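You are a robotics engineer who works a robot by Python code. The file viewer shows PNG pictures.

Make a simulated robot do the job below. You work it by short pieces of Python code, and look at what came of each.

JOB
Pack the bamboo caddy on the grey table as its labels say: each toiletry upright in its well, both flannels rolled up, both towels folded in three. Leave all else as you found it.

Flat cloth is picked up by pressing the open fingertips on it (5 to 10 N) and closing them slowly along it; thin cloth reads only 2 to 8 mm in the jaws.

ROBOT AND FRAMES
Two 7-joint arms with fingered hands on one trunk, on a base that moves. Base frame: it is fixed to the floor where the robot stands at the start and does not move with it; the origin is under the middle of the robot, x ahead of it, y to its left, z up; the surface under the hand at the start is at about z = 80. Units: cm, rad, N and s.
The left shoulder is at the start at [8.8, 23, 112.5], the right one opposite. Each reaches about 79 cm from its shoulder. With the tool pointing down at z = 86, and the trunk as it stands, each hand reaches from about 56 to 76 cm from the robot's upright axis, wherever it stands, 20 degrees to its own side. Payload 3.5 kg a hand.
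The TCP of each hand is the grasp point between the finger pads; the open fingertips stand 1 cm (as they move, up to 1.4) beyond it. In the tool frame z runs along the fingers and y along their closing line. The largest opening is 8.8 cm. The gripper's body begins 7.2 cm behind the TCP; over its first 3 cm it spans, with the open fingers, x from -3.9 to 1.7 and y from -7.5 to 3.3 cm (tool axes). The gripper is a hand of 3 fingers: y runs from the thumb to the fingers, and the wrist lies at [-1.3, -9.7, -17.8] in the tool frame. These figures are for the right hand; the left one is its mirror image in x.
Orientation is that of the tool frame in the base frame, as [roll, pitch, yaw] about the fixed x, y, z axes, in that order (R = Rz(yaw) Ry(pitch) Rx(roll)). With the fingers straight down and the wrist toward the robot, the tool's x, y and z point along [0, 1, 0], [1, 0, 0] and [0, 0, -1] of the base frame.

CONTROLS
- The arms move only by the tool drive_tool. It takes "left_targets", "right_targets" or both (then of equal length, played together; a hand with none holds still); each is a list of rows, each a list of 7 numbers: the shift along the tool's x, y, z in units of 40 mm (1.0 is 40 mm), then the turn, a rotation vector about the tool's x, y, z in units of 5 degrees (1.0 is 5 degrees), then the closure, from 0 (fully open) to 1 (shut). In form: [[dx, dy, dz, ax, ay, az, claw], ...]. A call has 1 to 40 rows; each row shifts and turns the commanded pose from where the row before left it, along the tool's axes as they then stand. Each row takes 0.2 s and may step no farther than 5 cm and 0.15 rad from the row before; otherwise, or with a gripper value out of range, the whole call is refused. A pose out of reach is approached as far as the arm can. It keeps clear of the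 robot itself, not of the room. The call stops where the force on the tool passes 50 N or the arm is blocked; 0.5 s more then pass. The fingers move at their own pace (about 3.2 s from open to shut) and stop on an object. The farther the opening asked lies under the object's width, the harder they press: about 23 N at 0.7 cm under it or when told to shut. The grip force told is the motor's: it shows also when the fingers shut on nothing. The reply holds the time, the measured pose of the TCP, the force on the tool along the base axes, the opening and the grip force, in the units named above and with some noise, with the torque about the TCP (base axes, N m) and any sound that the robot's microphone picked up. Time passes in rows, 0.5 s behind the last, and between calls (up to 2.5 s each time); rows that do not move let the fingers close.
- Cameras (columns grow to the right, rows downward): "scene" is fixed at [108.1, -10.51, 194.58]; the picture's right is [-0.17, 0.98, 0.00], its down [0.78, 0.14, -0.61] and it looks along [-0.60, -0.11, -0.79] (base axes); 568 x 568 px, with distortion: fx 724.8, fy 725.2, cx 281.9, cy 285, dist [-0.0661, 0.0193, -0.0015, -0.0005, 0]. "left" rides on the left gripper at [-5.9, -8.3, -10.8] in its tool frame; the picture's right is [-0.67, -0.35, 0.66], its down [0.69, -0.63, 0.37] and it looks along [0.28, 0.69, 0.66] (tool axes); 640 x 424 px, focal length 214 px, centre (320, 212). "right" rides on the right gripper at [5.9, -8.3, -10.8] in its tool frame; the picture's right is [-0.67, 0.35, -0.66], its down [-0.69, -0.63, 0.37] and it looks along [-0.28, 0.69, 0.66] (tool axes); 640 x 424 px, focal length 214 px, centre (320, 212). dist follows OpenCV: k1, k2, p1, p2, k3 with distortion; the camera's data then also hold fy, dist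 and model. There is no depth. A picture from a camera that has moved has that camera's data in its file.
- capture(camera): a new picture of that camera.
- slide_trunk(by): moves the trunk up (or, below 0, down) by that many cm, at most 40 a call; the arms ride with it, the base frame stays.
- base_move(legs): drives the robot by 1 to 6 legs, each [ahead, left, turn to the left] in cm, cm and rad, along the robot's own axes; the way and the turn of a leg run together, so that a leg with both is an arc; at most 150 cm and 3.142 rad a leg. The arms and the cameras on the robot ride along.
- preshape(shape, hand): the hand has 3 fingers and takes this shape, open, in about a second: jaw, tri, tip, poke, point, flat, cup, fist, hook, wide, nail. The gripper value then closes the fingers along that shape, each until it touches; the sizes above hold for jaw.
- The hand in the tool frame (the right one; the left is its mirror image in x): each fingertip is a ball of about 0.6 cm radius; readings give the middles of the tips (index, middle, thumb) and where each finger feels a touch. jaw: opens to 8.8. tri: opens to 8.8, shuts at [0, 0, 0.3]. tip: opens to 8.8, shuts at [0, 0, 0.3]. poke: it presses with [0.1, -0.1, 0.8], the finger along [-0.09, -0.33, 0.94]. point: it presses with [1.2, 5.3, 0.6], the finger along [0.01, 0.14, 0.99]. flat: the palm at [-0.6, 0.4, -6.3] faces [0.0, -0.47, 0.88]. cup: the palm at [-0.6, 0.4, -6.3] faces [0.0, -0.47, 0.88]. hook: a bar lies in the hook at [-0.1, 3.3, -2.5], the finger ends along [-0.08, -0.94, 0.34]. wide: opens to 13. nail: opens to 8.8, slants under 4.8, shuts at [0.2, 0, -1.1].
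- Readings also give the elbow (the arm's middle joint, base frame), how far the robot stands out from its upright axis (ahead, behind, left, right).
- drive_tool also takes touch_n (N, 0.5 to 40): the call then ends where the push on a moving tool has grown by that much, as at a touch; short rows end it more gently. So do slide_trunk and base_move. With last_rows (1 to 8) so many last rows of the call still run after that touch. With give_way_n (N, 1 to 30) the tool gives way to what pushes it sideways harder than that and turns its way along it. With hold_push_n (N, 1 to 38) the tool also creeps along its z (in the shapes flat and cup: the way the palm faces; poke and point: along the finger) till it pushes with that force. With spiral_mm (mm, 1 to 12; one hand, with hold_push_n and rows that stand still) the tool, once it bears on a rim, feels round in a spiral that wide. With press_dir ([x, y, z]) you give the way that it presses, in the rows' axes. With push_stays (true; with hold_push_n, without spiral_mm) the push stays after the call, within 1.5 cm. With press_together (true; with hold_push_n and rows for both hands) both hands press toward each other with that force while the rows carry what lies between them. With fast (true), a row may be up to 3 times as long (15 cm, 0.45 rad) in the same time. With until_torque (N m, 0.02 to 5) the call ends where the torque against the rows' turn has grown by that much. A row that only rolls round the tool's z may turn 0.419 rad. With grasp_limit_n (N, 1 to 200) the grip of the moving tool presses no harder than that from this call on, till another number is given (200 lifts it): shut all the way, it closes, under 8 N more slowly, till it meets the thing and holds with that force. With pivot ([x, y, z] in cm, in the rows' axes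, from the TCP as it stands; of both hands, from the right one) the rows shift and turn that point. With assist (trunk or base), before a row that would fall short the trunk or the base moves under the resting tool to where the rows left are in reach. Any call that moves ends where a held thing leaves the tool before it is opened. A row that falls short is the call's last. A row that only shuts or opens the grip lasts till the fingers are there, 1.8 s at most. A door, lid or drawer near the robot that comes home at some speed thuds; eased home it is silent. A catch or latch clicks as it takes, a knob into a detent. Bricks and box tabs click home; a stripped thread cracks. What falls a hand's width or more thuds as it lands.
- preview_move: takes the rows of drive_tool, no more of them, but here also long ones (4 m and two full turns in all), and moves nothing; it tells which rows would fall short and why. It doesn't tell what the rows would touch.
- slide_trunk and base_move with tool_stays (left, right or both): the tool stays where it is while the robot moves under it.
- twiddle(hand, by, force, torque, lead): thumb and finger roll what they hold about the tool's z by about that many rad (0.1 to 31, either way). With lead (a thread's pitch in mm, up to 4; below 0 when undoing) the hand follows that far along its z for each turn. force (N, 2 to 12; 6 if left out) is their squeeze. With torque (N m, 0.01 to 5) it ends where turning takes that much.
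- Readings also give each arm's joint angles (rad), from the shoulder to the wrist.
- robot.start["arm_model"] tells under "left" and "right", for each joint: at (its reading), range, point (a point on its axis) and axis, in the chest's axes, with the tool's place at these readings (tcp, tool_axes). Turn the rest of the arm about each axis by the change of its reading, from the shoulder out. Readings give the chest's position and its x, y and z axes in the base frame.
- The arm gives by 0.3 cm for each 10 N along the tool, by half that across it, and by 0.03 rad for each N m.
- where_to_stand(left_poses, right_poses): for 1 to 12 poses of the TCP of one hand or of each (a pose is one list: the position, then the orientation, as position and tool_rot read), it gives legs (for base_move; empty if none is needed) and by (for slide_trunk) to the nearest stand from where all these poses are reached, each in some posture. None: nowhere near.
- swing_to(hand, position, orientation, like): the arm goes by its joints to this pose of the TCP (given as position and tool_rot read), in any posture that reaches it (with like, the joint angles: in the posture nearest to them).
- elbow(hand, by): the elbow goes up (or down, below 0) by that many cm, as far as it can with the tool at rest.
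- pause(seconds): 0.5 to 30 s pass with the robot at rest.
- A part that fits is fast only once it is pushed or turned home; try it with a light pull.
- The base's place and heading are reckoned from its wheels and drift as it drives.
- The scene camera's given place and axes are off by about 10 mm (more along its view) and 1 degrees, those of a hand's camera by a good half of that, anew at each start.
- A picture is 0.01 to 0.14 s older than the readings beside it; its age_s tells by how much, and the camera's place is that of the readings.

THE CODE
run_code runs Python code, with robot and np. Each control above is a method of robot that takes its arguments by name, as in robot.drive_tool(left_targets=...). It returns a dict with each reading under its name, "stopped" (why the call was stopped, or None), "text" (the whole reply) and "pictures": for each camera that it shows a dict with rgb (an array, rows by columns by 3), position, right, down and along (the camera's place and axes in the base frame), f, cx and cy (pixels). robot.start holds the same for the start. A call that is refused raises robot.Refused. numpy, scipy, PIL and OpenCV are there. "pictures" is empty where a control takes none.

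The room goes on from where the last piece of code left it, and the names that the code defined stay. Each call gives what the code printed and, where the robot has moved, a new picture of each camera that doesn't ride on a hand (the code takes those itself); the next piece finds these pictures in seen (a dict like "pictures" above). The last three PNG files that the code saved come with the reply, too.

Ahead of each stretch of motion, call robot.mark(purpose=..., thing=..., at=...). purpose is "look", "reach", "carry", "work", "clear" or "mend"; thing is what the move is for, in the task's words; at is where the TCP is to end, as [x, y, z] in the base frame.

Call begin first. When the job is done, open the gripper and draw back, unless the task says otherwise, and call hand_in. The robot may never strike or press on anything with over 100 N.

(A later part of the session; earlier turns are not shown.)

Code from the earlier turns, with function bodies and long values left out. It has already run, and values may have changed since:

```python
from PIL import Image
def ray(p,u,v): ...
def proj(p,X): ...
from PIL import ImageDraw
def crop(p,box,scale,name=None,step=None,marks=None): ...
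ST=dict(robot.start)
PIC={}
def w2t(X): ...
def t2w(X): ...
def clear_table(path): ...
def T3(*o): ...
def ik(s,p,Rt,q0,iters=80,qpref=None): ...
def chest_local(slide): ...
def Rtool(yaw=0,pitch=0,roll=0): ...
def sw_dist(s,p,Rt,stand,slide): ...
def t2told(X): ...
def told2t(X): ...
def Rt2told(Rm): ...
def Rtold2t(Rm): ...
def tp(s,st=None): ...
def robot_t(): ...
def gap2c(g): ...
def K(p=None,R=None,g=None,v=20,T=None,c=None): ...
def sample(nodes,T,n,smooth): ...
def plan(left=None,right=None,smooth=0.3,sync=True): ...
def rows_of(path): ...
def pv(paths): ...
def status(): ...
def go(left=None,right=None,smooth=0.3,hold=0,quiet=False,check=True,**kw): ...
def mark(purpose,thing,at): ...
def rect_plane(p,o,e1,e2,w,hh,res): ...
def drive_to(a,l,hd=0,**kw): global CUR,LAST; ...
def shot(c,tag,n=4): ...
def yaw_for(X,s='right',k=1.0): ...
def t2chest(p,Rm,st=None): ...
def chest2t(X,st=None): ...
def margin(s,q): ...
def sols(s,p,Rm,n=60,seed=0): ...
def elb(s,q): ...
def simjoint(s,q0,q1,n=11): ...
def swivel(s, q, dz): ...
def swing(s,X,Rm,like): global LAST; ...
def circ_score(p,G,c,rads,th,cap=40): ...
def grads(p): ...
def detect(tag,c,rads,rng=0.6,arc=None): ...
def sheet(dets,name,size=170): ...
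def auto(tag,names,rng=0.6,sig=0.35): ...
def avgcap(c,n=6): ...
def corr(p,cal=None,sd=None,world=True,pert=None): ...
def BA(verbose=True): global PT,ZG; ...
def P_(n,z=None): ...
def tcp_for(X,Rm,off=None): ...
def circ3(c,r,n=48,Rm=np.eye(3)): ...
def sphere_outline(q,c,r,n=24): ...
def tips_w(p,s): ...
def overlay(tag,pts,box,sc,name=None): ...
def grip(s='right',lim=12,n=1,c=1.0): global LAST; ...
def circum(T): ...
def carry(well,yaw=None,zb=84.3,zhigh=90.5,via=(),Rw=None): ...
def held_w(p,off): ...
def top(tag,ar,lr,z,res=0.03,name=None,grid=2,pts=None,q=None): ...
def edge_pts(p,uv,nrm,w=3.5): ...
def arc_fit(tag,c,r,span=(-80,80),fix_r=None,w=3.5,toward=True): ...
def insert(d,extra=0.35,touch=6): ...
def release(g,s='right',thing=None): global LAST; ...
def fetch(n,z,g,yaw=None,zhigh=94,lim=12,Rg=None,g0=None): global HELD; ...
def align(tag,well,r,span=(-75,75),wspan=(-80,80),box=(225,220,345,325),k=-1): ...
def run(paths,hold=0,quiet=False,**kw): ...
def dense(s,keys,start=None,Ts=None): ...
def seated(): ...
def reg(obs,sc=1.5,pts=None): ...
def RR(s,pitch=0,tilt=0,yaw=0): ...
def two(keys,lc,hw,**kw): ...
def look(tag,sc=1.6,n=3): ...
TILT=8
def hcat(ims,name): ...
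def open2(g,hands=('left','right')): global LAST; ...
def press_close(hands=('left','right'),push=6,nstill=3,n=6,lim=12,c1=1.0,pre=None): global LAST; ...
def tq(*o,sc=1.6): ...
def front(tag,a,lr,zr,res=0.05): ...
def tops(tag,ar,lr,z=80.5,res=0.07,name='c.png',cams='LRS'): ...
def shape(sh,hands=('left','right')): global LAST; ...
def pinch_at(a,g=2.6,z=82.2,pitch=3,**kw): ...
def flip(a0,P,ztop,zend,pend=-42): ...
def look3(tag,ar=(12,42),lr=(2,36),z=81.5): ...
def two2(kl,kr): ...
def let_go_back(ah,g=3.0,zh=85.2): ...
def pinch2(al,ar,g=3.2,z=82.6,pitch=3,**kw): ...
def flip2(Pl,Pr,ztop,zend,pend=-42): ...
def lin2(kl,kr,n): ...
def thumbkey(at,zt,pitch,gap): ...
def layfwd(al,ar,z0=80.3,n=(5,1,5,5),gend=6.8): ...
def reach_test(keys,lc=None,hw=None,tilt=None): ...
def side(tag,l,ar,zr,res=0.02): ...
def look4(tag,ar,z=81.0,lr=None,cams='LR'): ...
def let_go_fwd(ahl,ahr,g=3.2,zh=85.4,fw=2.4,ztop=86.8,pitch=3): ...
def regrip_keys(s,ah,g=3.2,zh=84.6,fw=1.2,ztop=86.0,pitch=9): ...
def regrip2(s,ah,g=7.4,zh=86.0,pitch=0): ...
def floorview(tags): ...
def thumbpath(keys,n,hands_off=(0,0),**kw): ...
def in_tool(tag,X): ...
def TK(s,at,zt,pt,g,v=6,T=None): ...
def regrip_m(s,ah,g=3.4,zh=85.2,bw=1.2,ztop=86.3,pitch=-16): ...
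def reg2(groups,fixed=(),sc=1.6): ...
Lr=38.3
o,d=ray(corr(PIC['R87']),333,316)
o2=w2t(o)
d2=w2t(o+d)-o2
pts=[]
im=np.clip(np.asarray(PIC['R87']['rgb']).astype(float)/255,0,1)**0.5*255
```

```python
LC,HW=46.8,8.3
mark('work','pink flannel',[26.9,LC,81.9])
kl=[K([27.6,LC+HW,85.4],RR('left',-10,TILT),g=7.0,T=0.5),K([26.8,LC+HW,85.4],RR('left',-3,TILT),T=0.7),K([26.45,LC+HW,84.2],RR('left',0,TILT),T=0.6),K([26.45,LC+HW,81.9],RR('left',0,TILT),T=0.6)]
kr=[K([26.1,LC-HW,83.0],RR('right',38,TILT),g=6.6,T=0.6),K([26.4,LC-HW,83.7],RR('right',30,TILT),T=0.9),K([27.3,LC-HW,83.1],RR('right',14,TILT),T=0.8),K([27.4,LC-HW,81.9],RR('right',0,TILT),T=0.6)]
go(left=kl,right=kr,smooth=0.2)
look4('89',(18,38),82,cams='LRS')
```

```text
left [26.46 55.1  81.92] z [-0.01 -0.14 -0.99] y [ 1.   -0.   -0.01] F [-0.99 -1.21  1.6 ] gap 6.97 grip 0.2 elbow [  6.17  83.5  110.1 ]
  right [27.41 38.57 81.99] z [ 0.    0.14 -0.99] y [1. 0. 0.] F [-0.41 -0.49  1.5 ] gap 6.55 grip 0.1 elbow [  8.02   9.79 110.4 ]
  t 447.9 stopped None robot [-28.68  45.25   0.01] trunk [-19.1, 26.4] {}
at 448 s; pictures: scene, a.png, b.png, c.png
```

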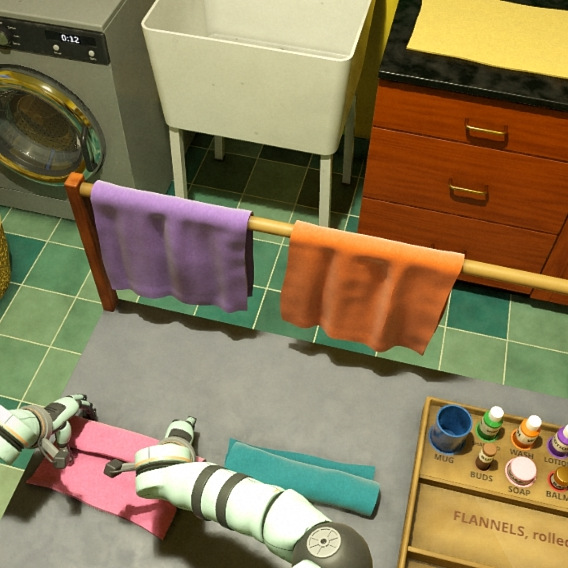

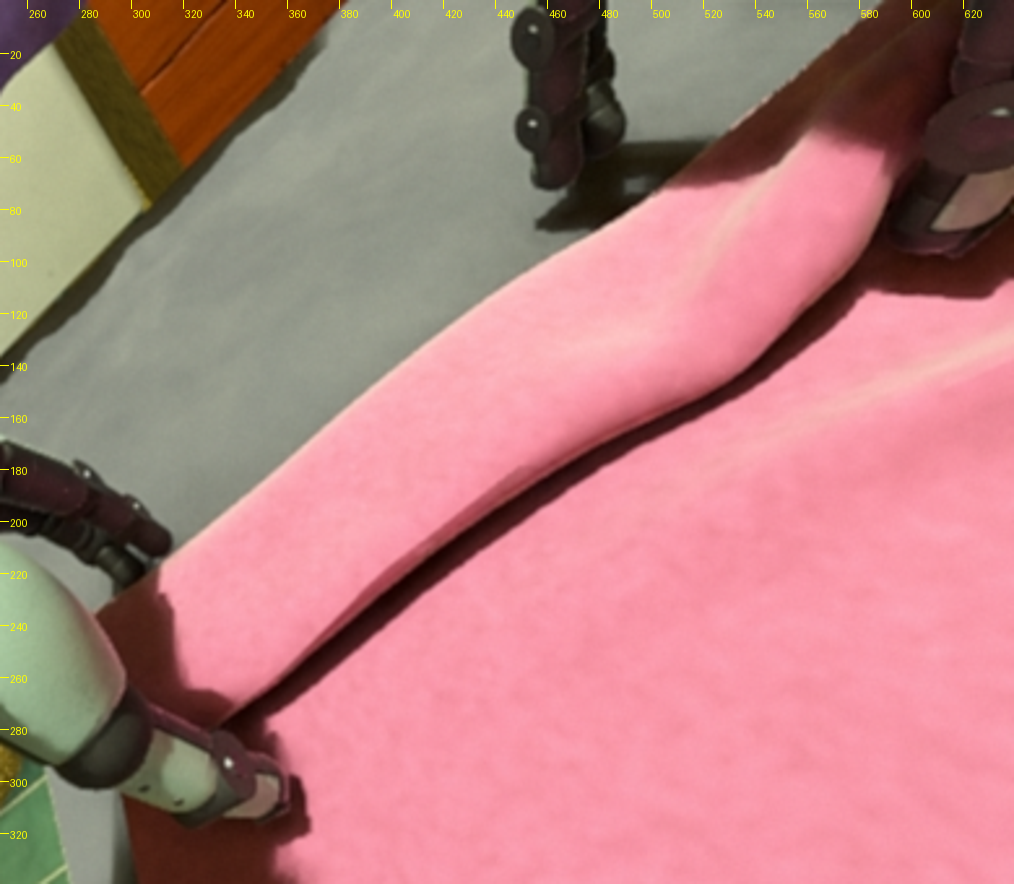

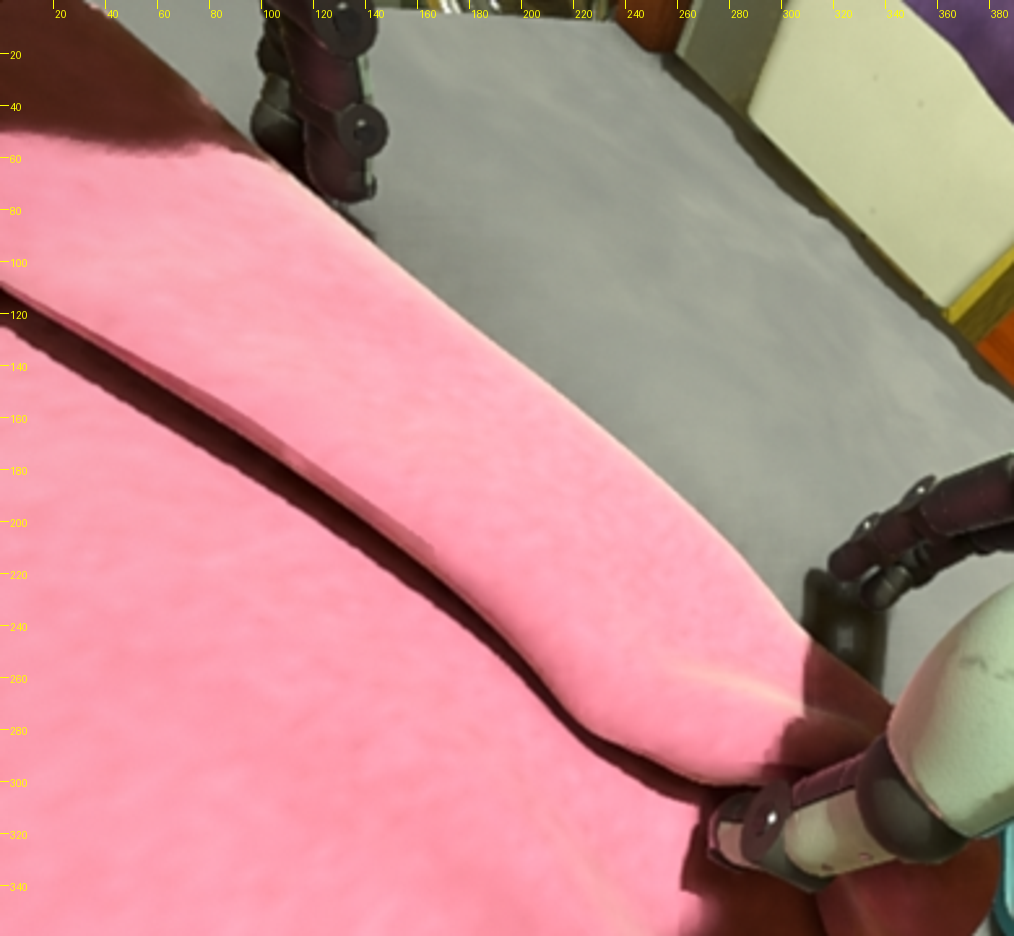

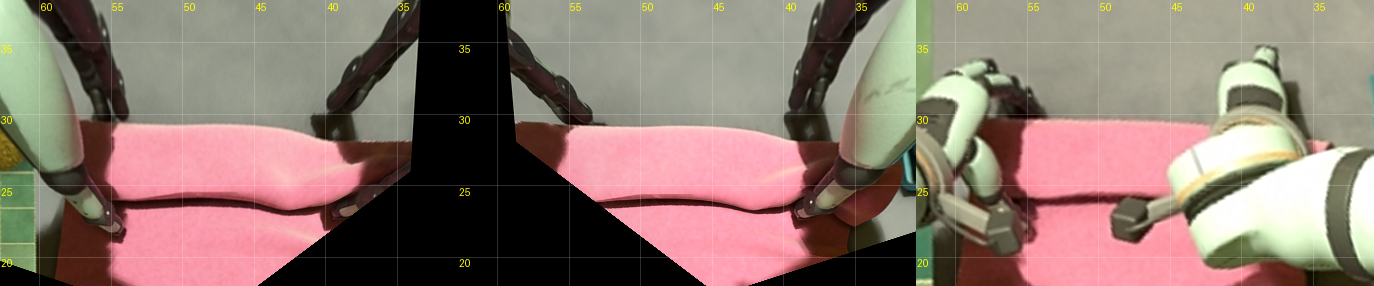

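```python
import inspect
status()
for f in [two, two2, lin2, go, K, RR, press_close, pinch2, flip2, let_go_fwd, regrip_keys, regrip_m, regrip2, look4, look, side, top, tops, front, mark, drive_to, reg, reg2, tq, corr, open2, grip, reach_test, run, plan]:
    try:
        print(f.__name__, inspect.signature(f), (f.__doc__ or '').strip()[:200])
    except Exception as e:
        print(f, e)
```

```text
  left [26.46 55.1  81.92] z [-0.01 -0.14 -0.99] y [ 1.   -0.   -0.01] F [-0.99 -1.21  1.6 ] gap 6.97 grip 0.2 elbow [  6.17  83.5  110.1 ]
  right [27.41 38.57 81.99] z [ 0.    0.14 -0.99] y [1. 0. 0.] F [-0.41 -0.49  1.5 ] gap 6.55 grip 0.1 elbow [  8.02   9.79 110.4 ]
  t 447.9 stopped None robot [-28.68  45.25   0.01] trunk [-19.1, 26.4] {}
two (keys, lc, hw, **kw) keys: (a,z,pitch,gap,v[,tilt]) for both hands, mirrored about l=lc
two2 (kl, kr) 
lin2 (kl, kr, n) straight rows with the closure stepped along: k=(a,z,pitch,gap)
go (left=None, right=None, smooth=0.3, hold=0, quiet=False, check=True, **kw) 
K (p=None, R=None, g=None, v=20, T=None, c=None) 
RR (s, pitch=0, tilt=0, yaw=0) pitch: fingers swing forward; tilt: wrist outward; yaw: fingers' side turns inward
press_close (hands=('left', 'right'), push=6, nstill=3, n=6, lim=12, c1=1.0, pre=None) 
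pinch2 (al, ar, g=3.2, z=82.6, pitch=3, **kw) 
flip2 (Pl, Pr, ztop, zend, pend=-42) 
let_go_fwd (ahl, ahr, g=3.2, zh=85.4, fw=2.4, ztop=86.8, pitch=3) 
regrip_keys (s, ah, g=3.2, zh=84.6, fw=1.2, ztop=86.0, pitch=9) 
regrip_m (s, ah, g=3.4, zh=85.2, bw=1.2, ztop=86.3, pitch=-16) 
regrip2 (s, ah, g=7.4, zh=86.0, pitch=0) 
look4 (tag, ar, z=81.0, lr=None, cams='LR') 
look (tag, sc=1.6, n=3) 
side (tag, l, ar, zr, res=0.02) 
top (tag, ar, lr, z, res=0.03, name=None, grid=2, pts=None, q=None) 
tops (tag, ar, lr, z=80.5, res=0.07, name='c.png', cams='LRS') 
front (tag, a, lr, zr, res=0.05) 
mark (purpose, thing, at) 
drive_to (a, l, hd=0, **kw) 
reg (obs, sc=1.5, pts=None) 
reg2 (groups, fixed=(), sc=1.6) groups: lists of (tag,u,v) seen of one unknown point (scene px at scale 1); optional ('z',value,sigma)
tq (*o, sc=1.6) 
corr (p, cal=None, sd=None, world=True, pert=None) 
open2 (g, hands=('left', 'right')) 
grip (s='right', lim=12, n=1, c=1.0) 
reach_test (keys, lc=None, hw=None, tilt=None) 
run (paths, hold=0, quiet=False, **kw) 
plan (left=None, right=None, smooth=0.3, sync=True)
at 448 s; pictures: none, as the robot has not moved
```

```python
look('90')
```

```text
at 448 s; pictures: a.png, b.png
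```

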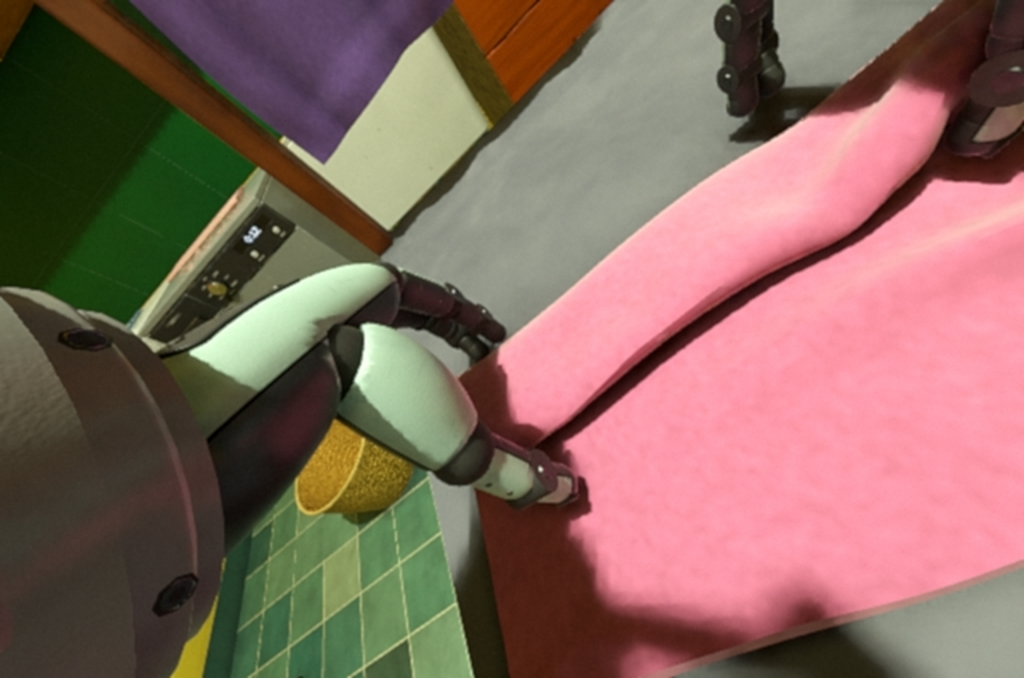

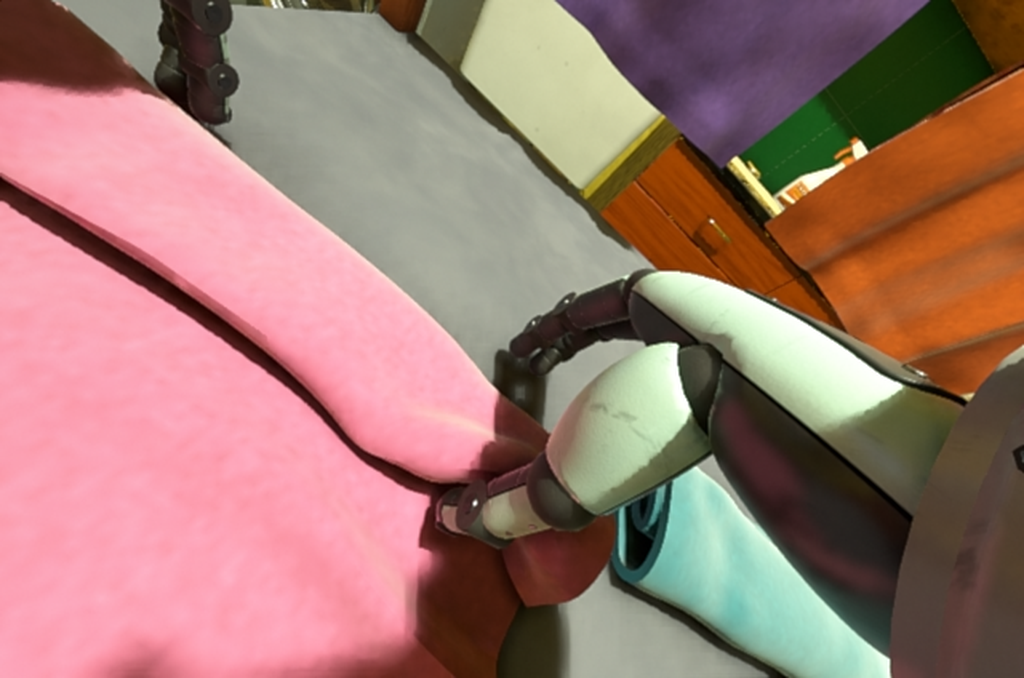

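```python
look4('90',(12,36),z=81.5,lr=(30,64),cams='LRS')
```

```text
at 448 s; pictures: a.png, b.png, c.png
```

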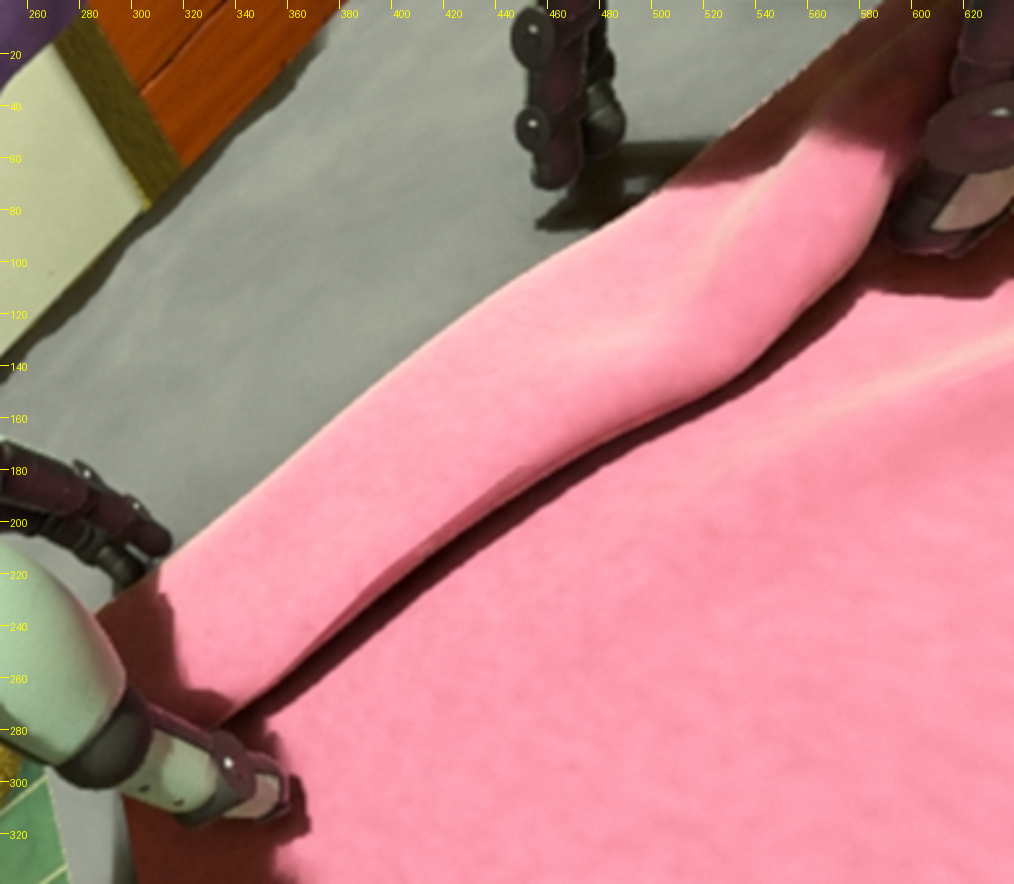

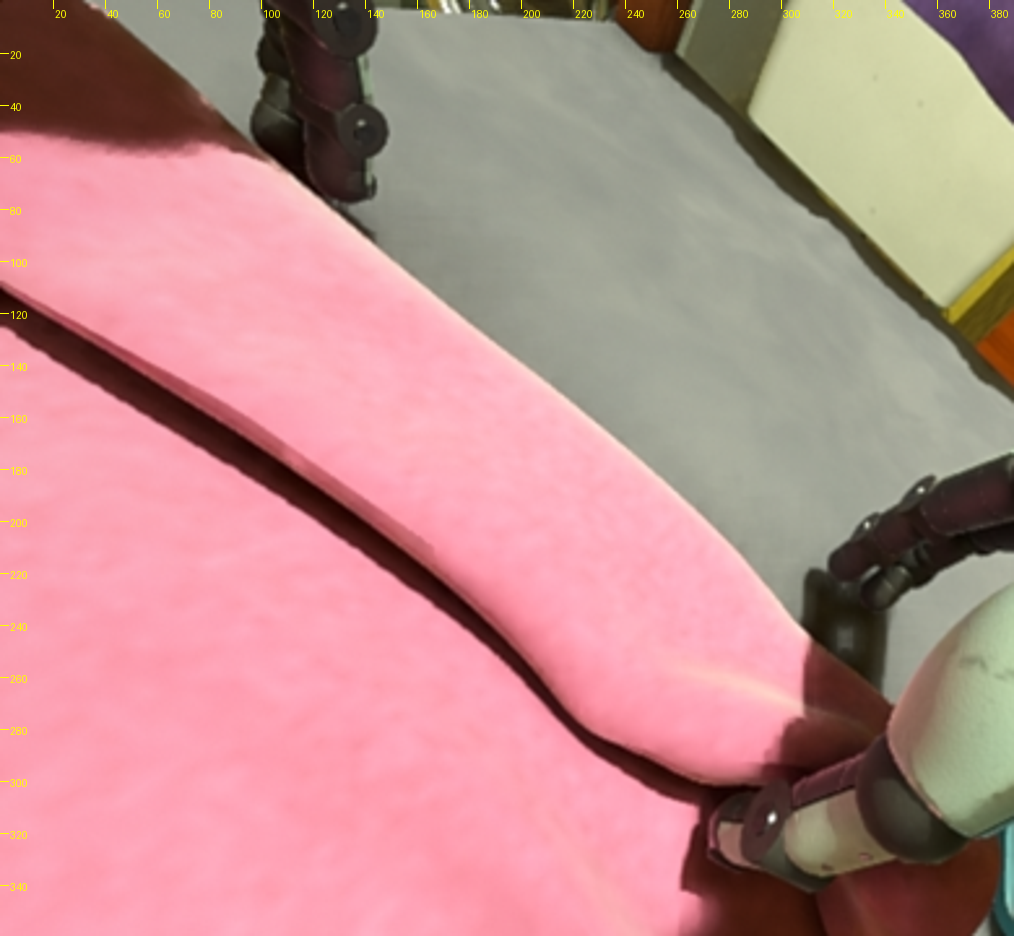

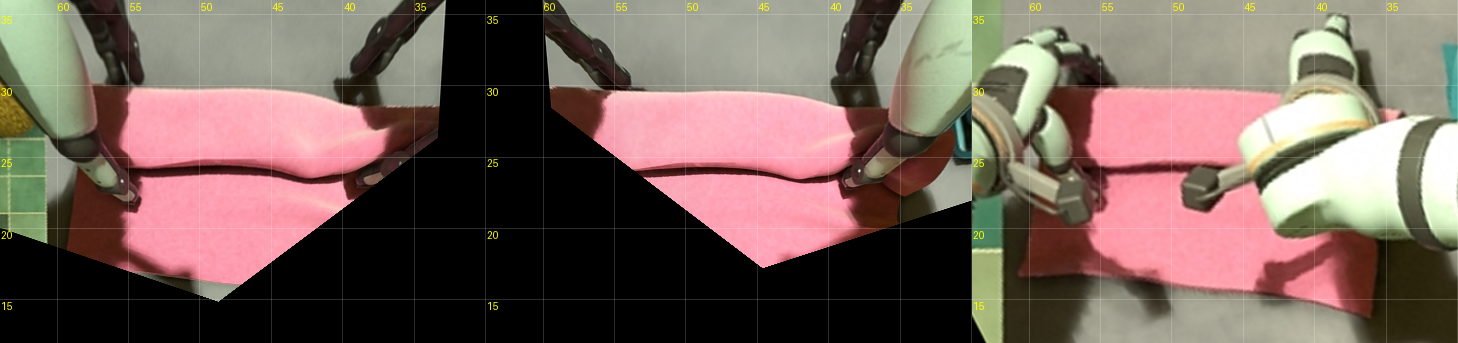

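```python
mark('work','pink flannel',[26.4,LC,81.9])
paths=lin2([(26.45,81.85,0,1.4),(26.45,81.85,0,0)],[(26.3,81.85,0,1.4),(26.3,81.85,0,0)],[11,3])
t=pv(paths)['text'];print(t[:80])
run(paths,hold=1,grasp_limit_n=8)
look4('91',(12,36),z=81.5,lr=(30,64),cams='LRS')
print({k:v for k,v in ST.items() if 'tip' in k or 'touch' in k})
```

```text
every row is in reach
left fingertips at the last pose, as now bent (base frame)
  left [26.41 55.04 81.8 ] z [ 0.01 -0.14 -0.99] y [ 1.   -0.    0.01] F [-0.01 -1.53  1.6 ] gap 0.92 grip 8.0 elbow [  6.05  83.58 109.9 ]
  right [26.33 38.41 81.76] z [ 0.    0.14 -0.99] y [1. 0. 0.] F [0.26 0.76 2.6 ] gap 1.06 grip 7.9 elbow [  7.8    9.34 110.2 ]
  t 451.6 stopped None robot [-28.68  45.25   0.01] trunk [-19.1, 26.4] {'left_mean force': [0.35, 1.54, 1.54], 'right_mean force': [-0.33, -0.72, 2.5]}
{'left_fingertips': [[-0.54, 0.77, 0.29], [0.95, 0.94, 0.33], [-0.12, -1.02, 0.14]], 'right_fingertips': [[0.43, 0.9, 0.25], [-0.93, 1.01, 0.31], [0.16, -0.78, 0.14]], 'right_touch': [[0.51, 2.55, 0.29], [-0.77, 2.37, 0.34], [0.03, -3.03, 0.31]]}
at 452 s; pictures: scene, a.png, b.png, c.png
```

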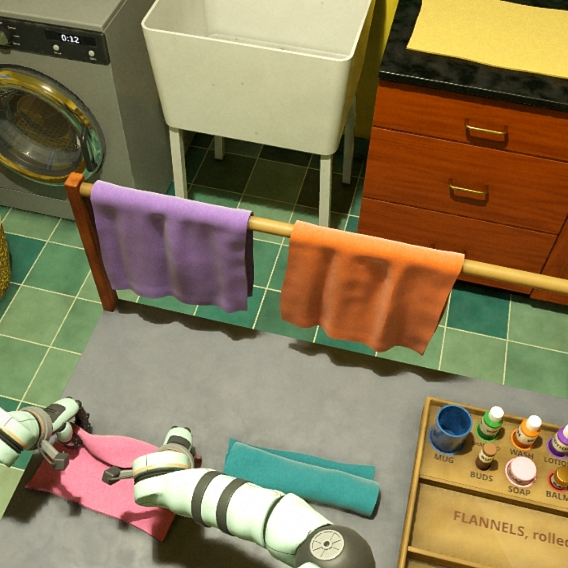

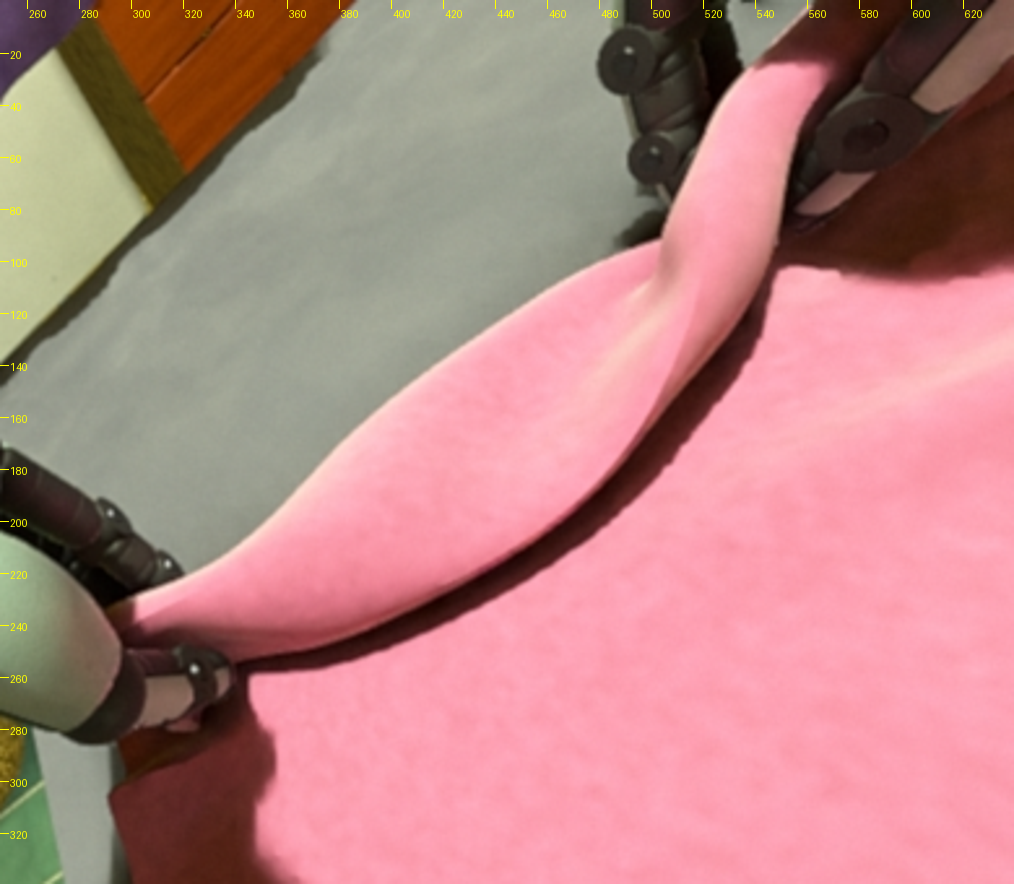

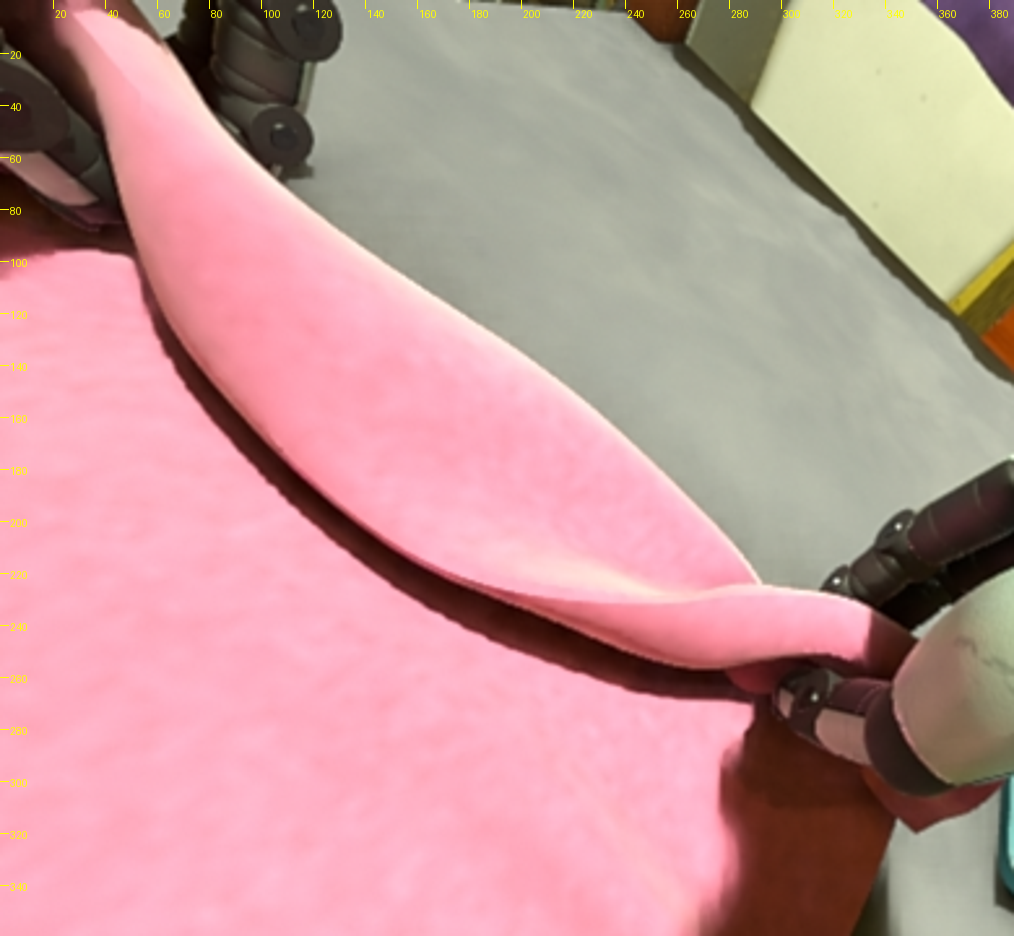

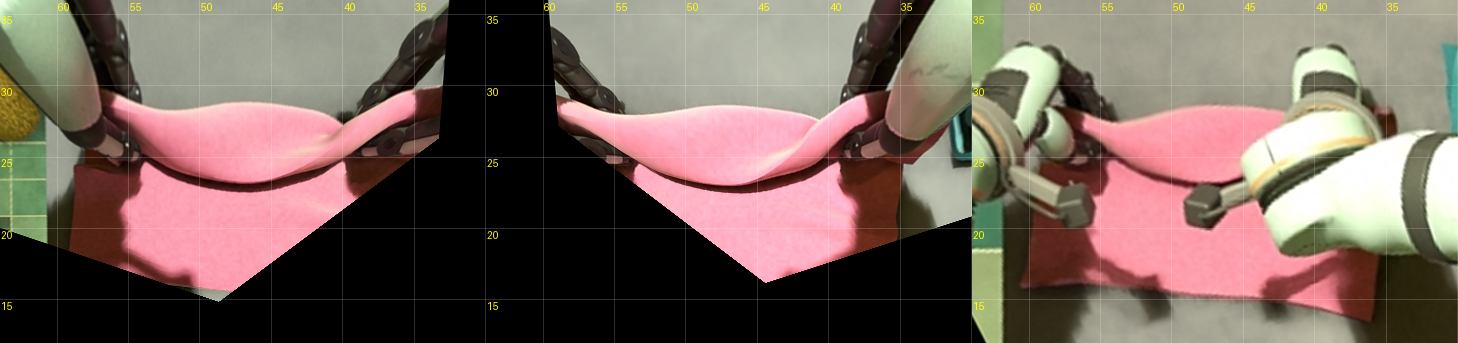

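```python
look('91',n=8)
def gcrop(q,box,sc,name=None,gam=0.6):
    im=Image.fromarray(q['rgb'].astype(np.uint8)).crop(box).resize((int((box[2]-box[0])*sc),int((box[3]-box[1])*sc)),Image.BICUBIC)
    a=(np.asarray(im)/255.)**gam*255;im=Image.fromarray(a.astype(np.uint8));d=ImageDraw.Draw(im)
    for x in range(int(np.ceil(box[0]/20)*20),box[2],20): d.text(((x-box[0])*sc,0),str(x),fill=(255,255,0))
    for y in range(int(np.ceil(box[1]/20)*20),box[3],20): d.text((0,(y-box[1])*sc),str(y),fill=(255,255,0))
    if name: im.save(name)
    return im
gcrop(PIC['L91'],(240,190,400,340),6,'a.png');gcrop(PIC['R91'],(240,190,410,350),6,'b.png');gcrop(PIC['S91'],(10,385,230,550),5,'c.png')
```

```text
at 452 s; pictures: a.png, b.png, c.png
```

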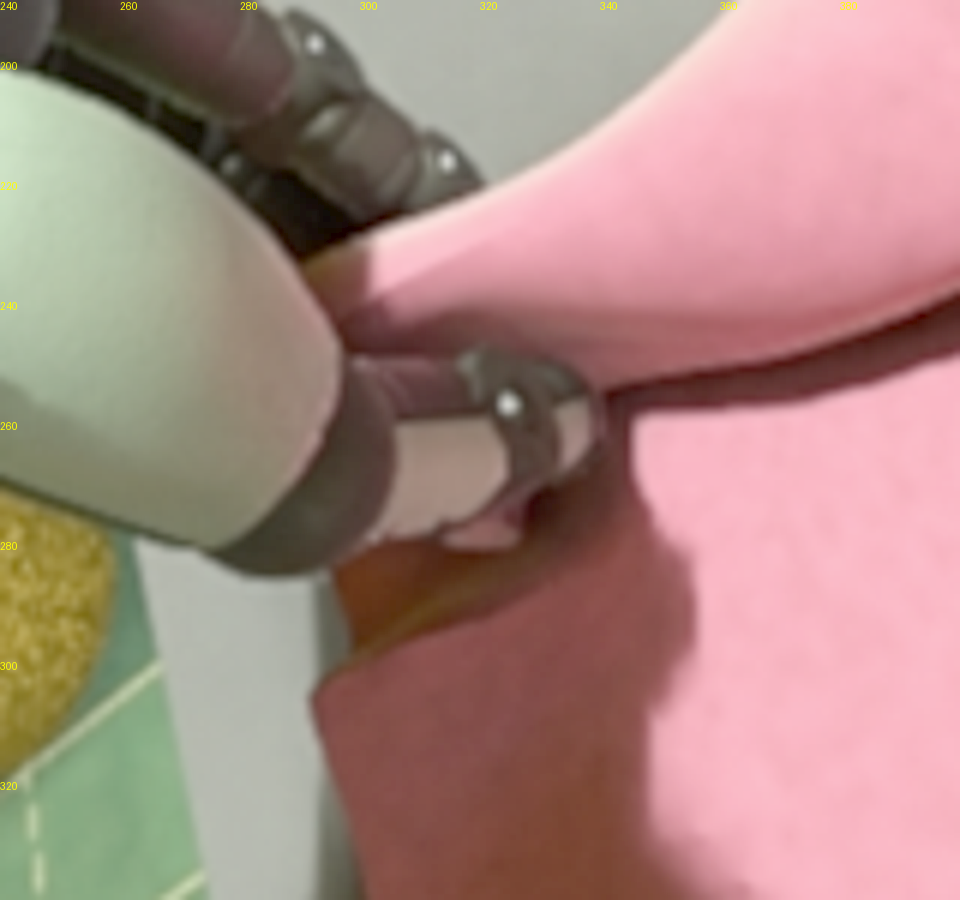

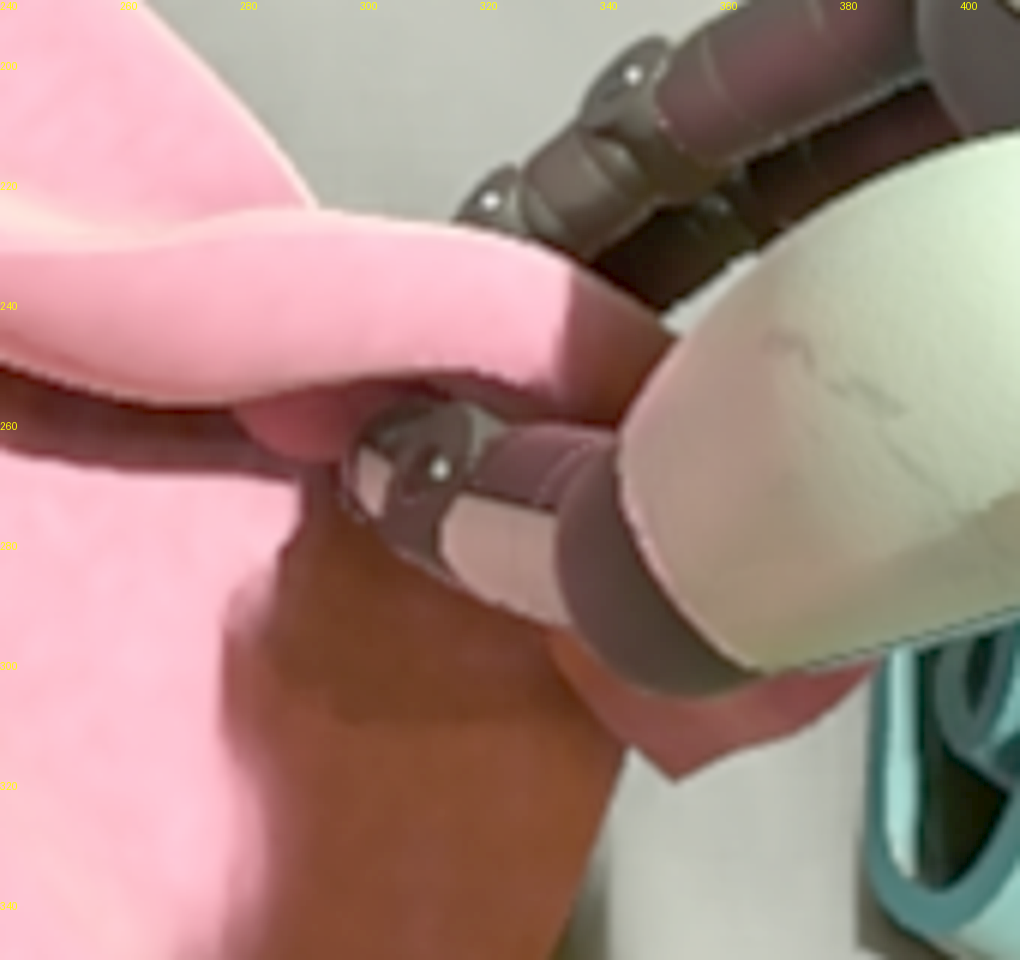

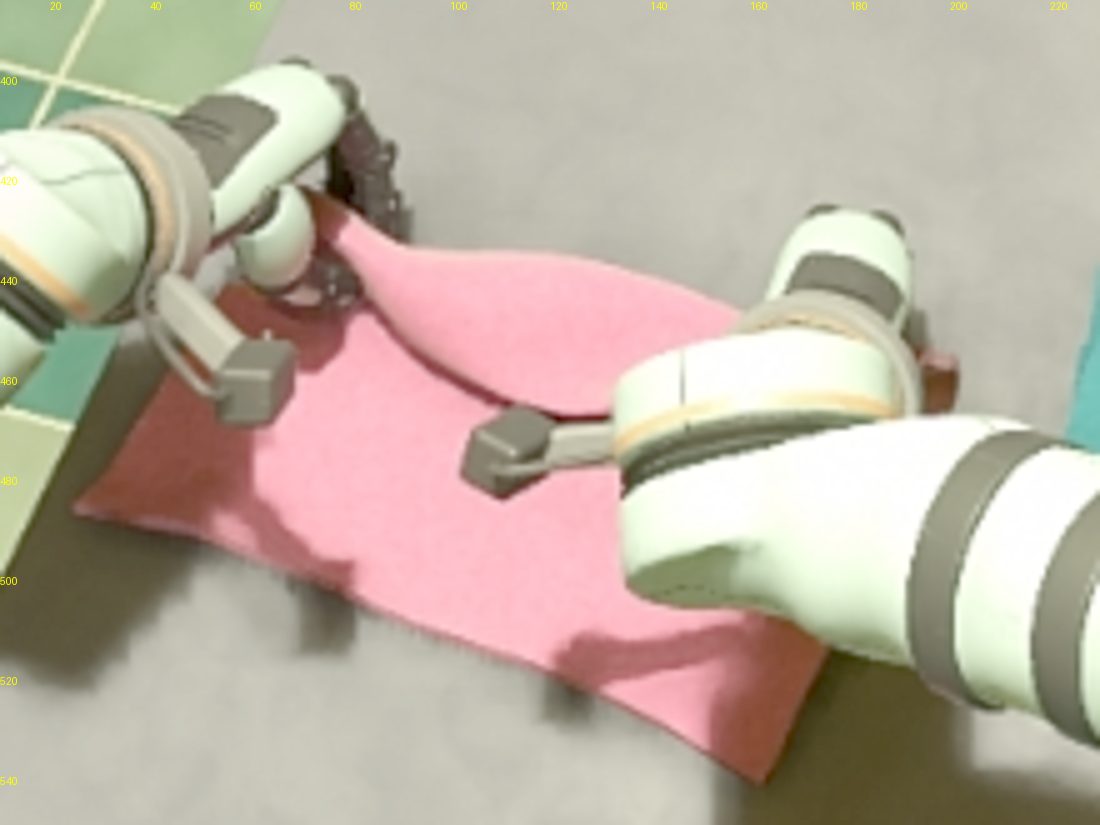

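```python
mark('mend','pink flannel',[27.0,LC,86.3])
paths=lin2([(26.2,81.85,0,4.5),(26.0,81.95,0,7.4)],[(25.9,81.8,0,4.5),(25.0,81.9,0,7.6)],[7,6])
t=pv(paths)['text'];print(t[:40])
run(paths)
look4('92',(12,36),z=81.5,lr=(30,64),cams='LRS')
```

```text
every row is in reach
left fingertips at
  left [26.04 55.2  81.97] z [ 0.01 -0.14 -0.99] y [1.   0.01 0.01] F [ 0.23 -1.18  1.4 ] gap 7.53 grip 0.0 elbow [  5.99  83.87 110.  ]
  right [25.05 38.5  81.91] z [ 0.    0.13 -0.99] y [ 1.   -0.01  0.  ] F [0.26 1.27 1.7 ] gap 7.81 grip 0.1 elbow [  7.73   9.22 110.3 ]
  t 454.8 stopped None robot [-28.68  45.25   0.01] trunk [-19.1, 26.4] {}
at 455 s; pictures: scene, a.png, b.png, c.png
```

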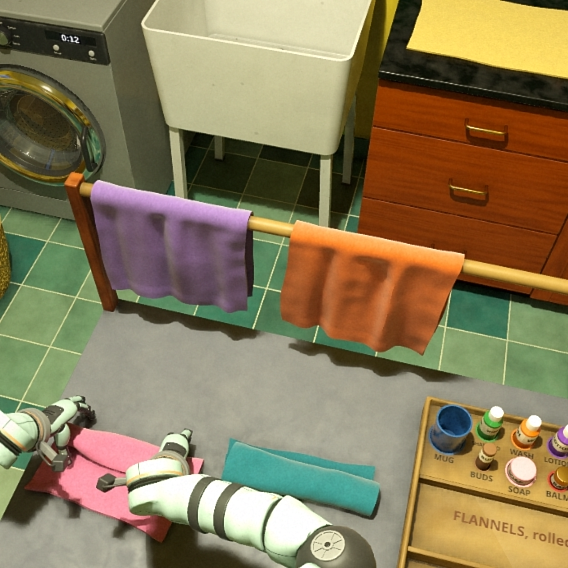

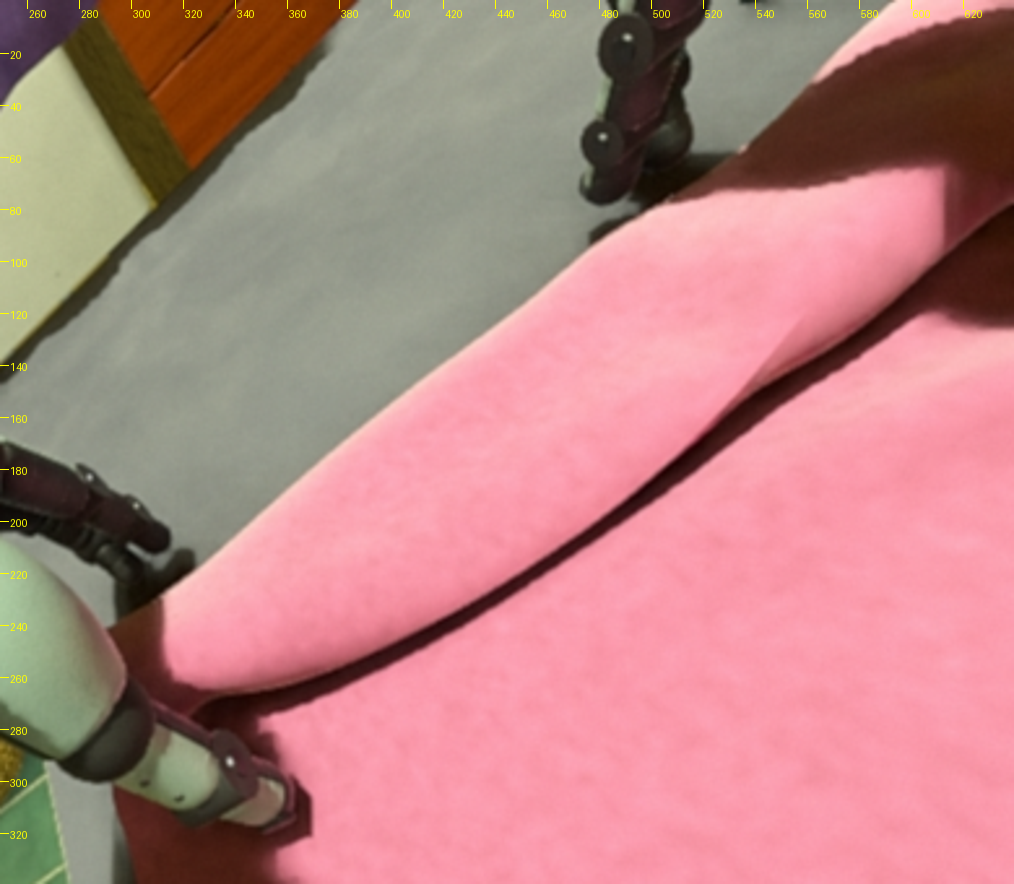

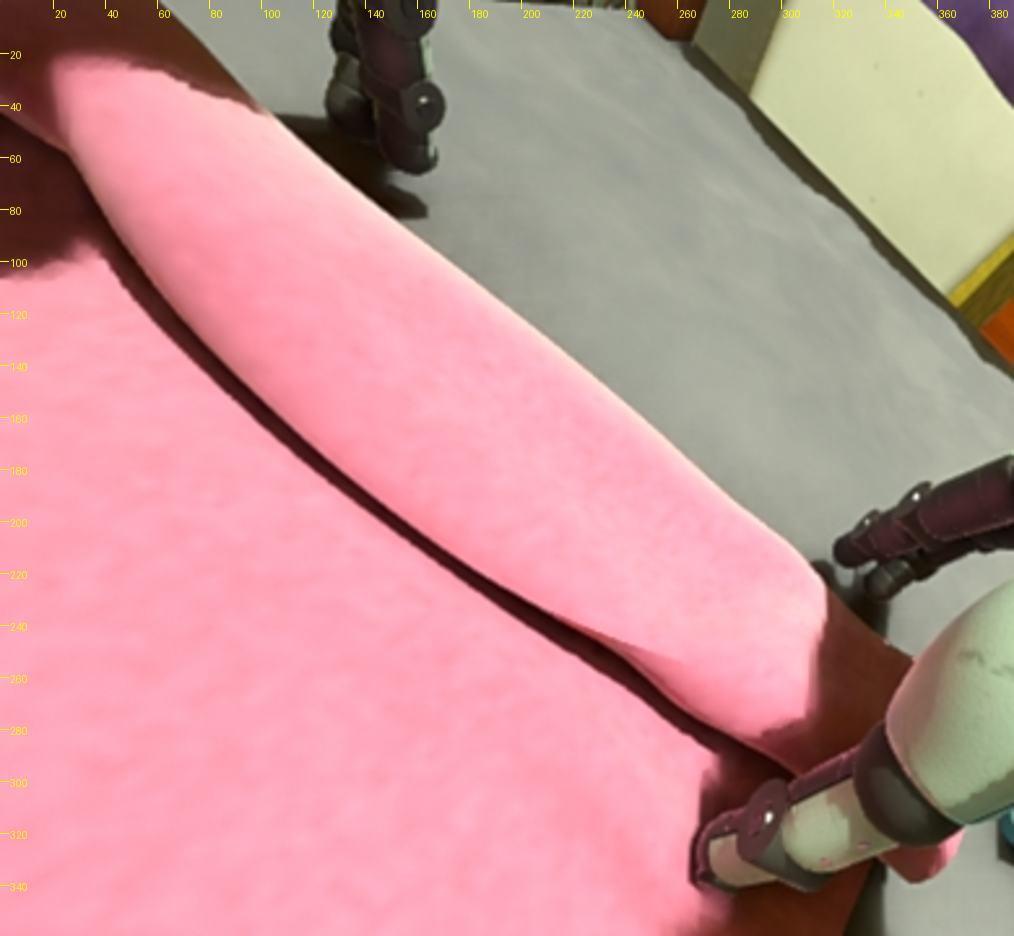

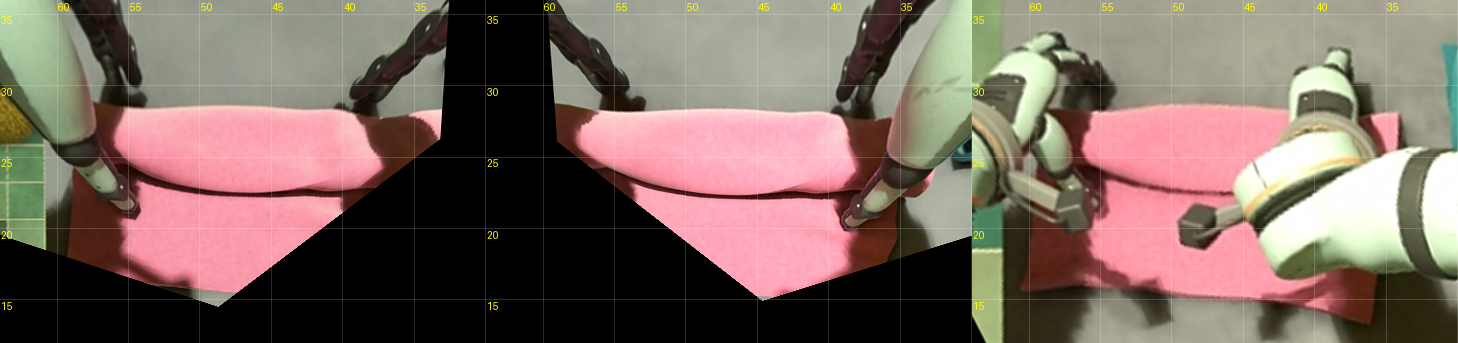

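```python
HW=7.4
mark('reach','pink flannel',[26.6,LC,82.2])
go(**two2([(26.0,84.6,-3,7.4,7),(26.9,85.2,-12,3.7,5),(27.0,83.9,-16,3.7,5)],[(25.1,84.6,-3,7.4,7),(26.3,85.2,-12,3.7,5),(26.4,83.9,-16,3.7,5)]),smooth=0.25,hold=1)
look4('93',(12,36),z=81.5,lr=(30,64),cams='LRS')
def tips(s):
    p,Rm=tp(s);return np.round(p+np.array(ST[s+'_fingertips'])@Rm.T,2)
print(tips('left'),tips('right'))
```

```text
left [26.99 54.11 83.89] z [-0.28 -0.13 -0.95] y [ 0.96 -0.   -0.28] F [0.69 0.13 0.1 ] gap 3.61 grip 0.0 elbow [  7.61  80.83 112.8 ]
  right [26.41 39.45 83.87] z [-0.28  0.14 -0.95] y [ 0.96  0.01 -0.28] F [-1.39  0.34  2.4 ] gap 3.53 grip 0.0 elbow [  8.8   11.57 112.7 ]
  t 456.6 stopped None robot [-28.69  45.25   0.01] trunk [-19.1, 26.4] {}
[[29.27 53.52 82.99]
 [29.11 54.99 82.72]
 [24.47 54.09 84.35]] [[28.53 40.01 82.91]
 [28.58 38.66 82.84]
 [24.07 39.53 84.23]]
at 457 s; pictures: scene, a.png, b.png, c.png
```

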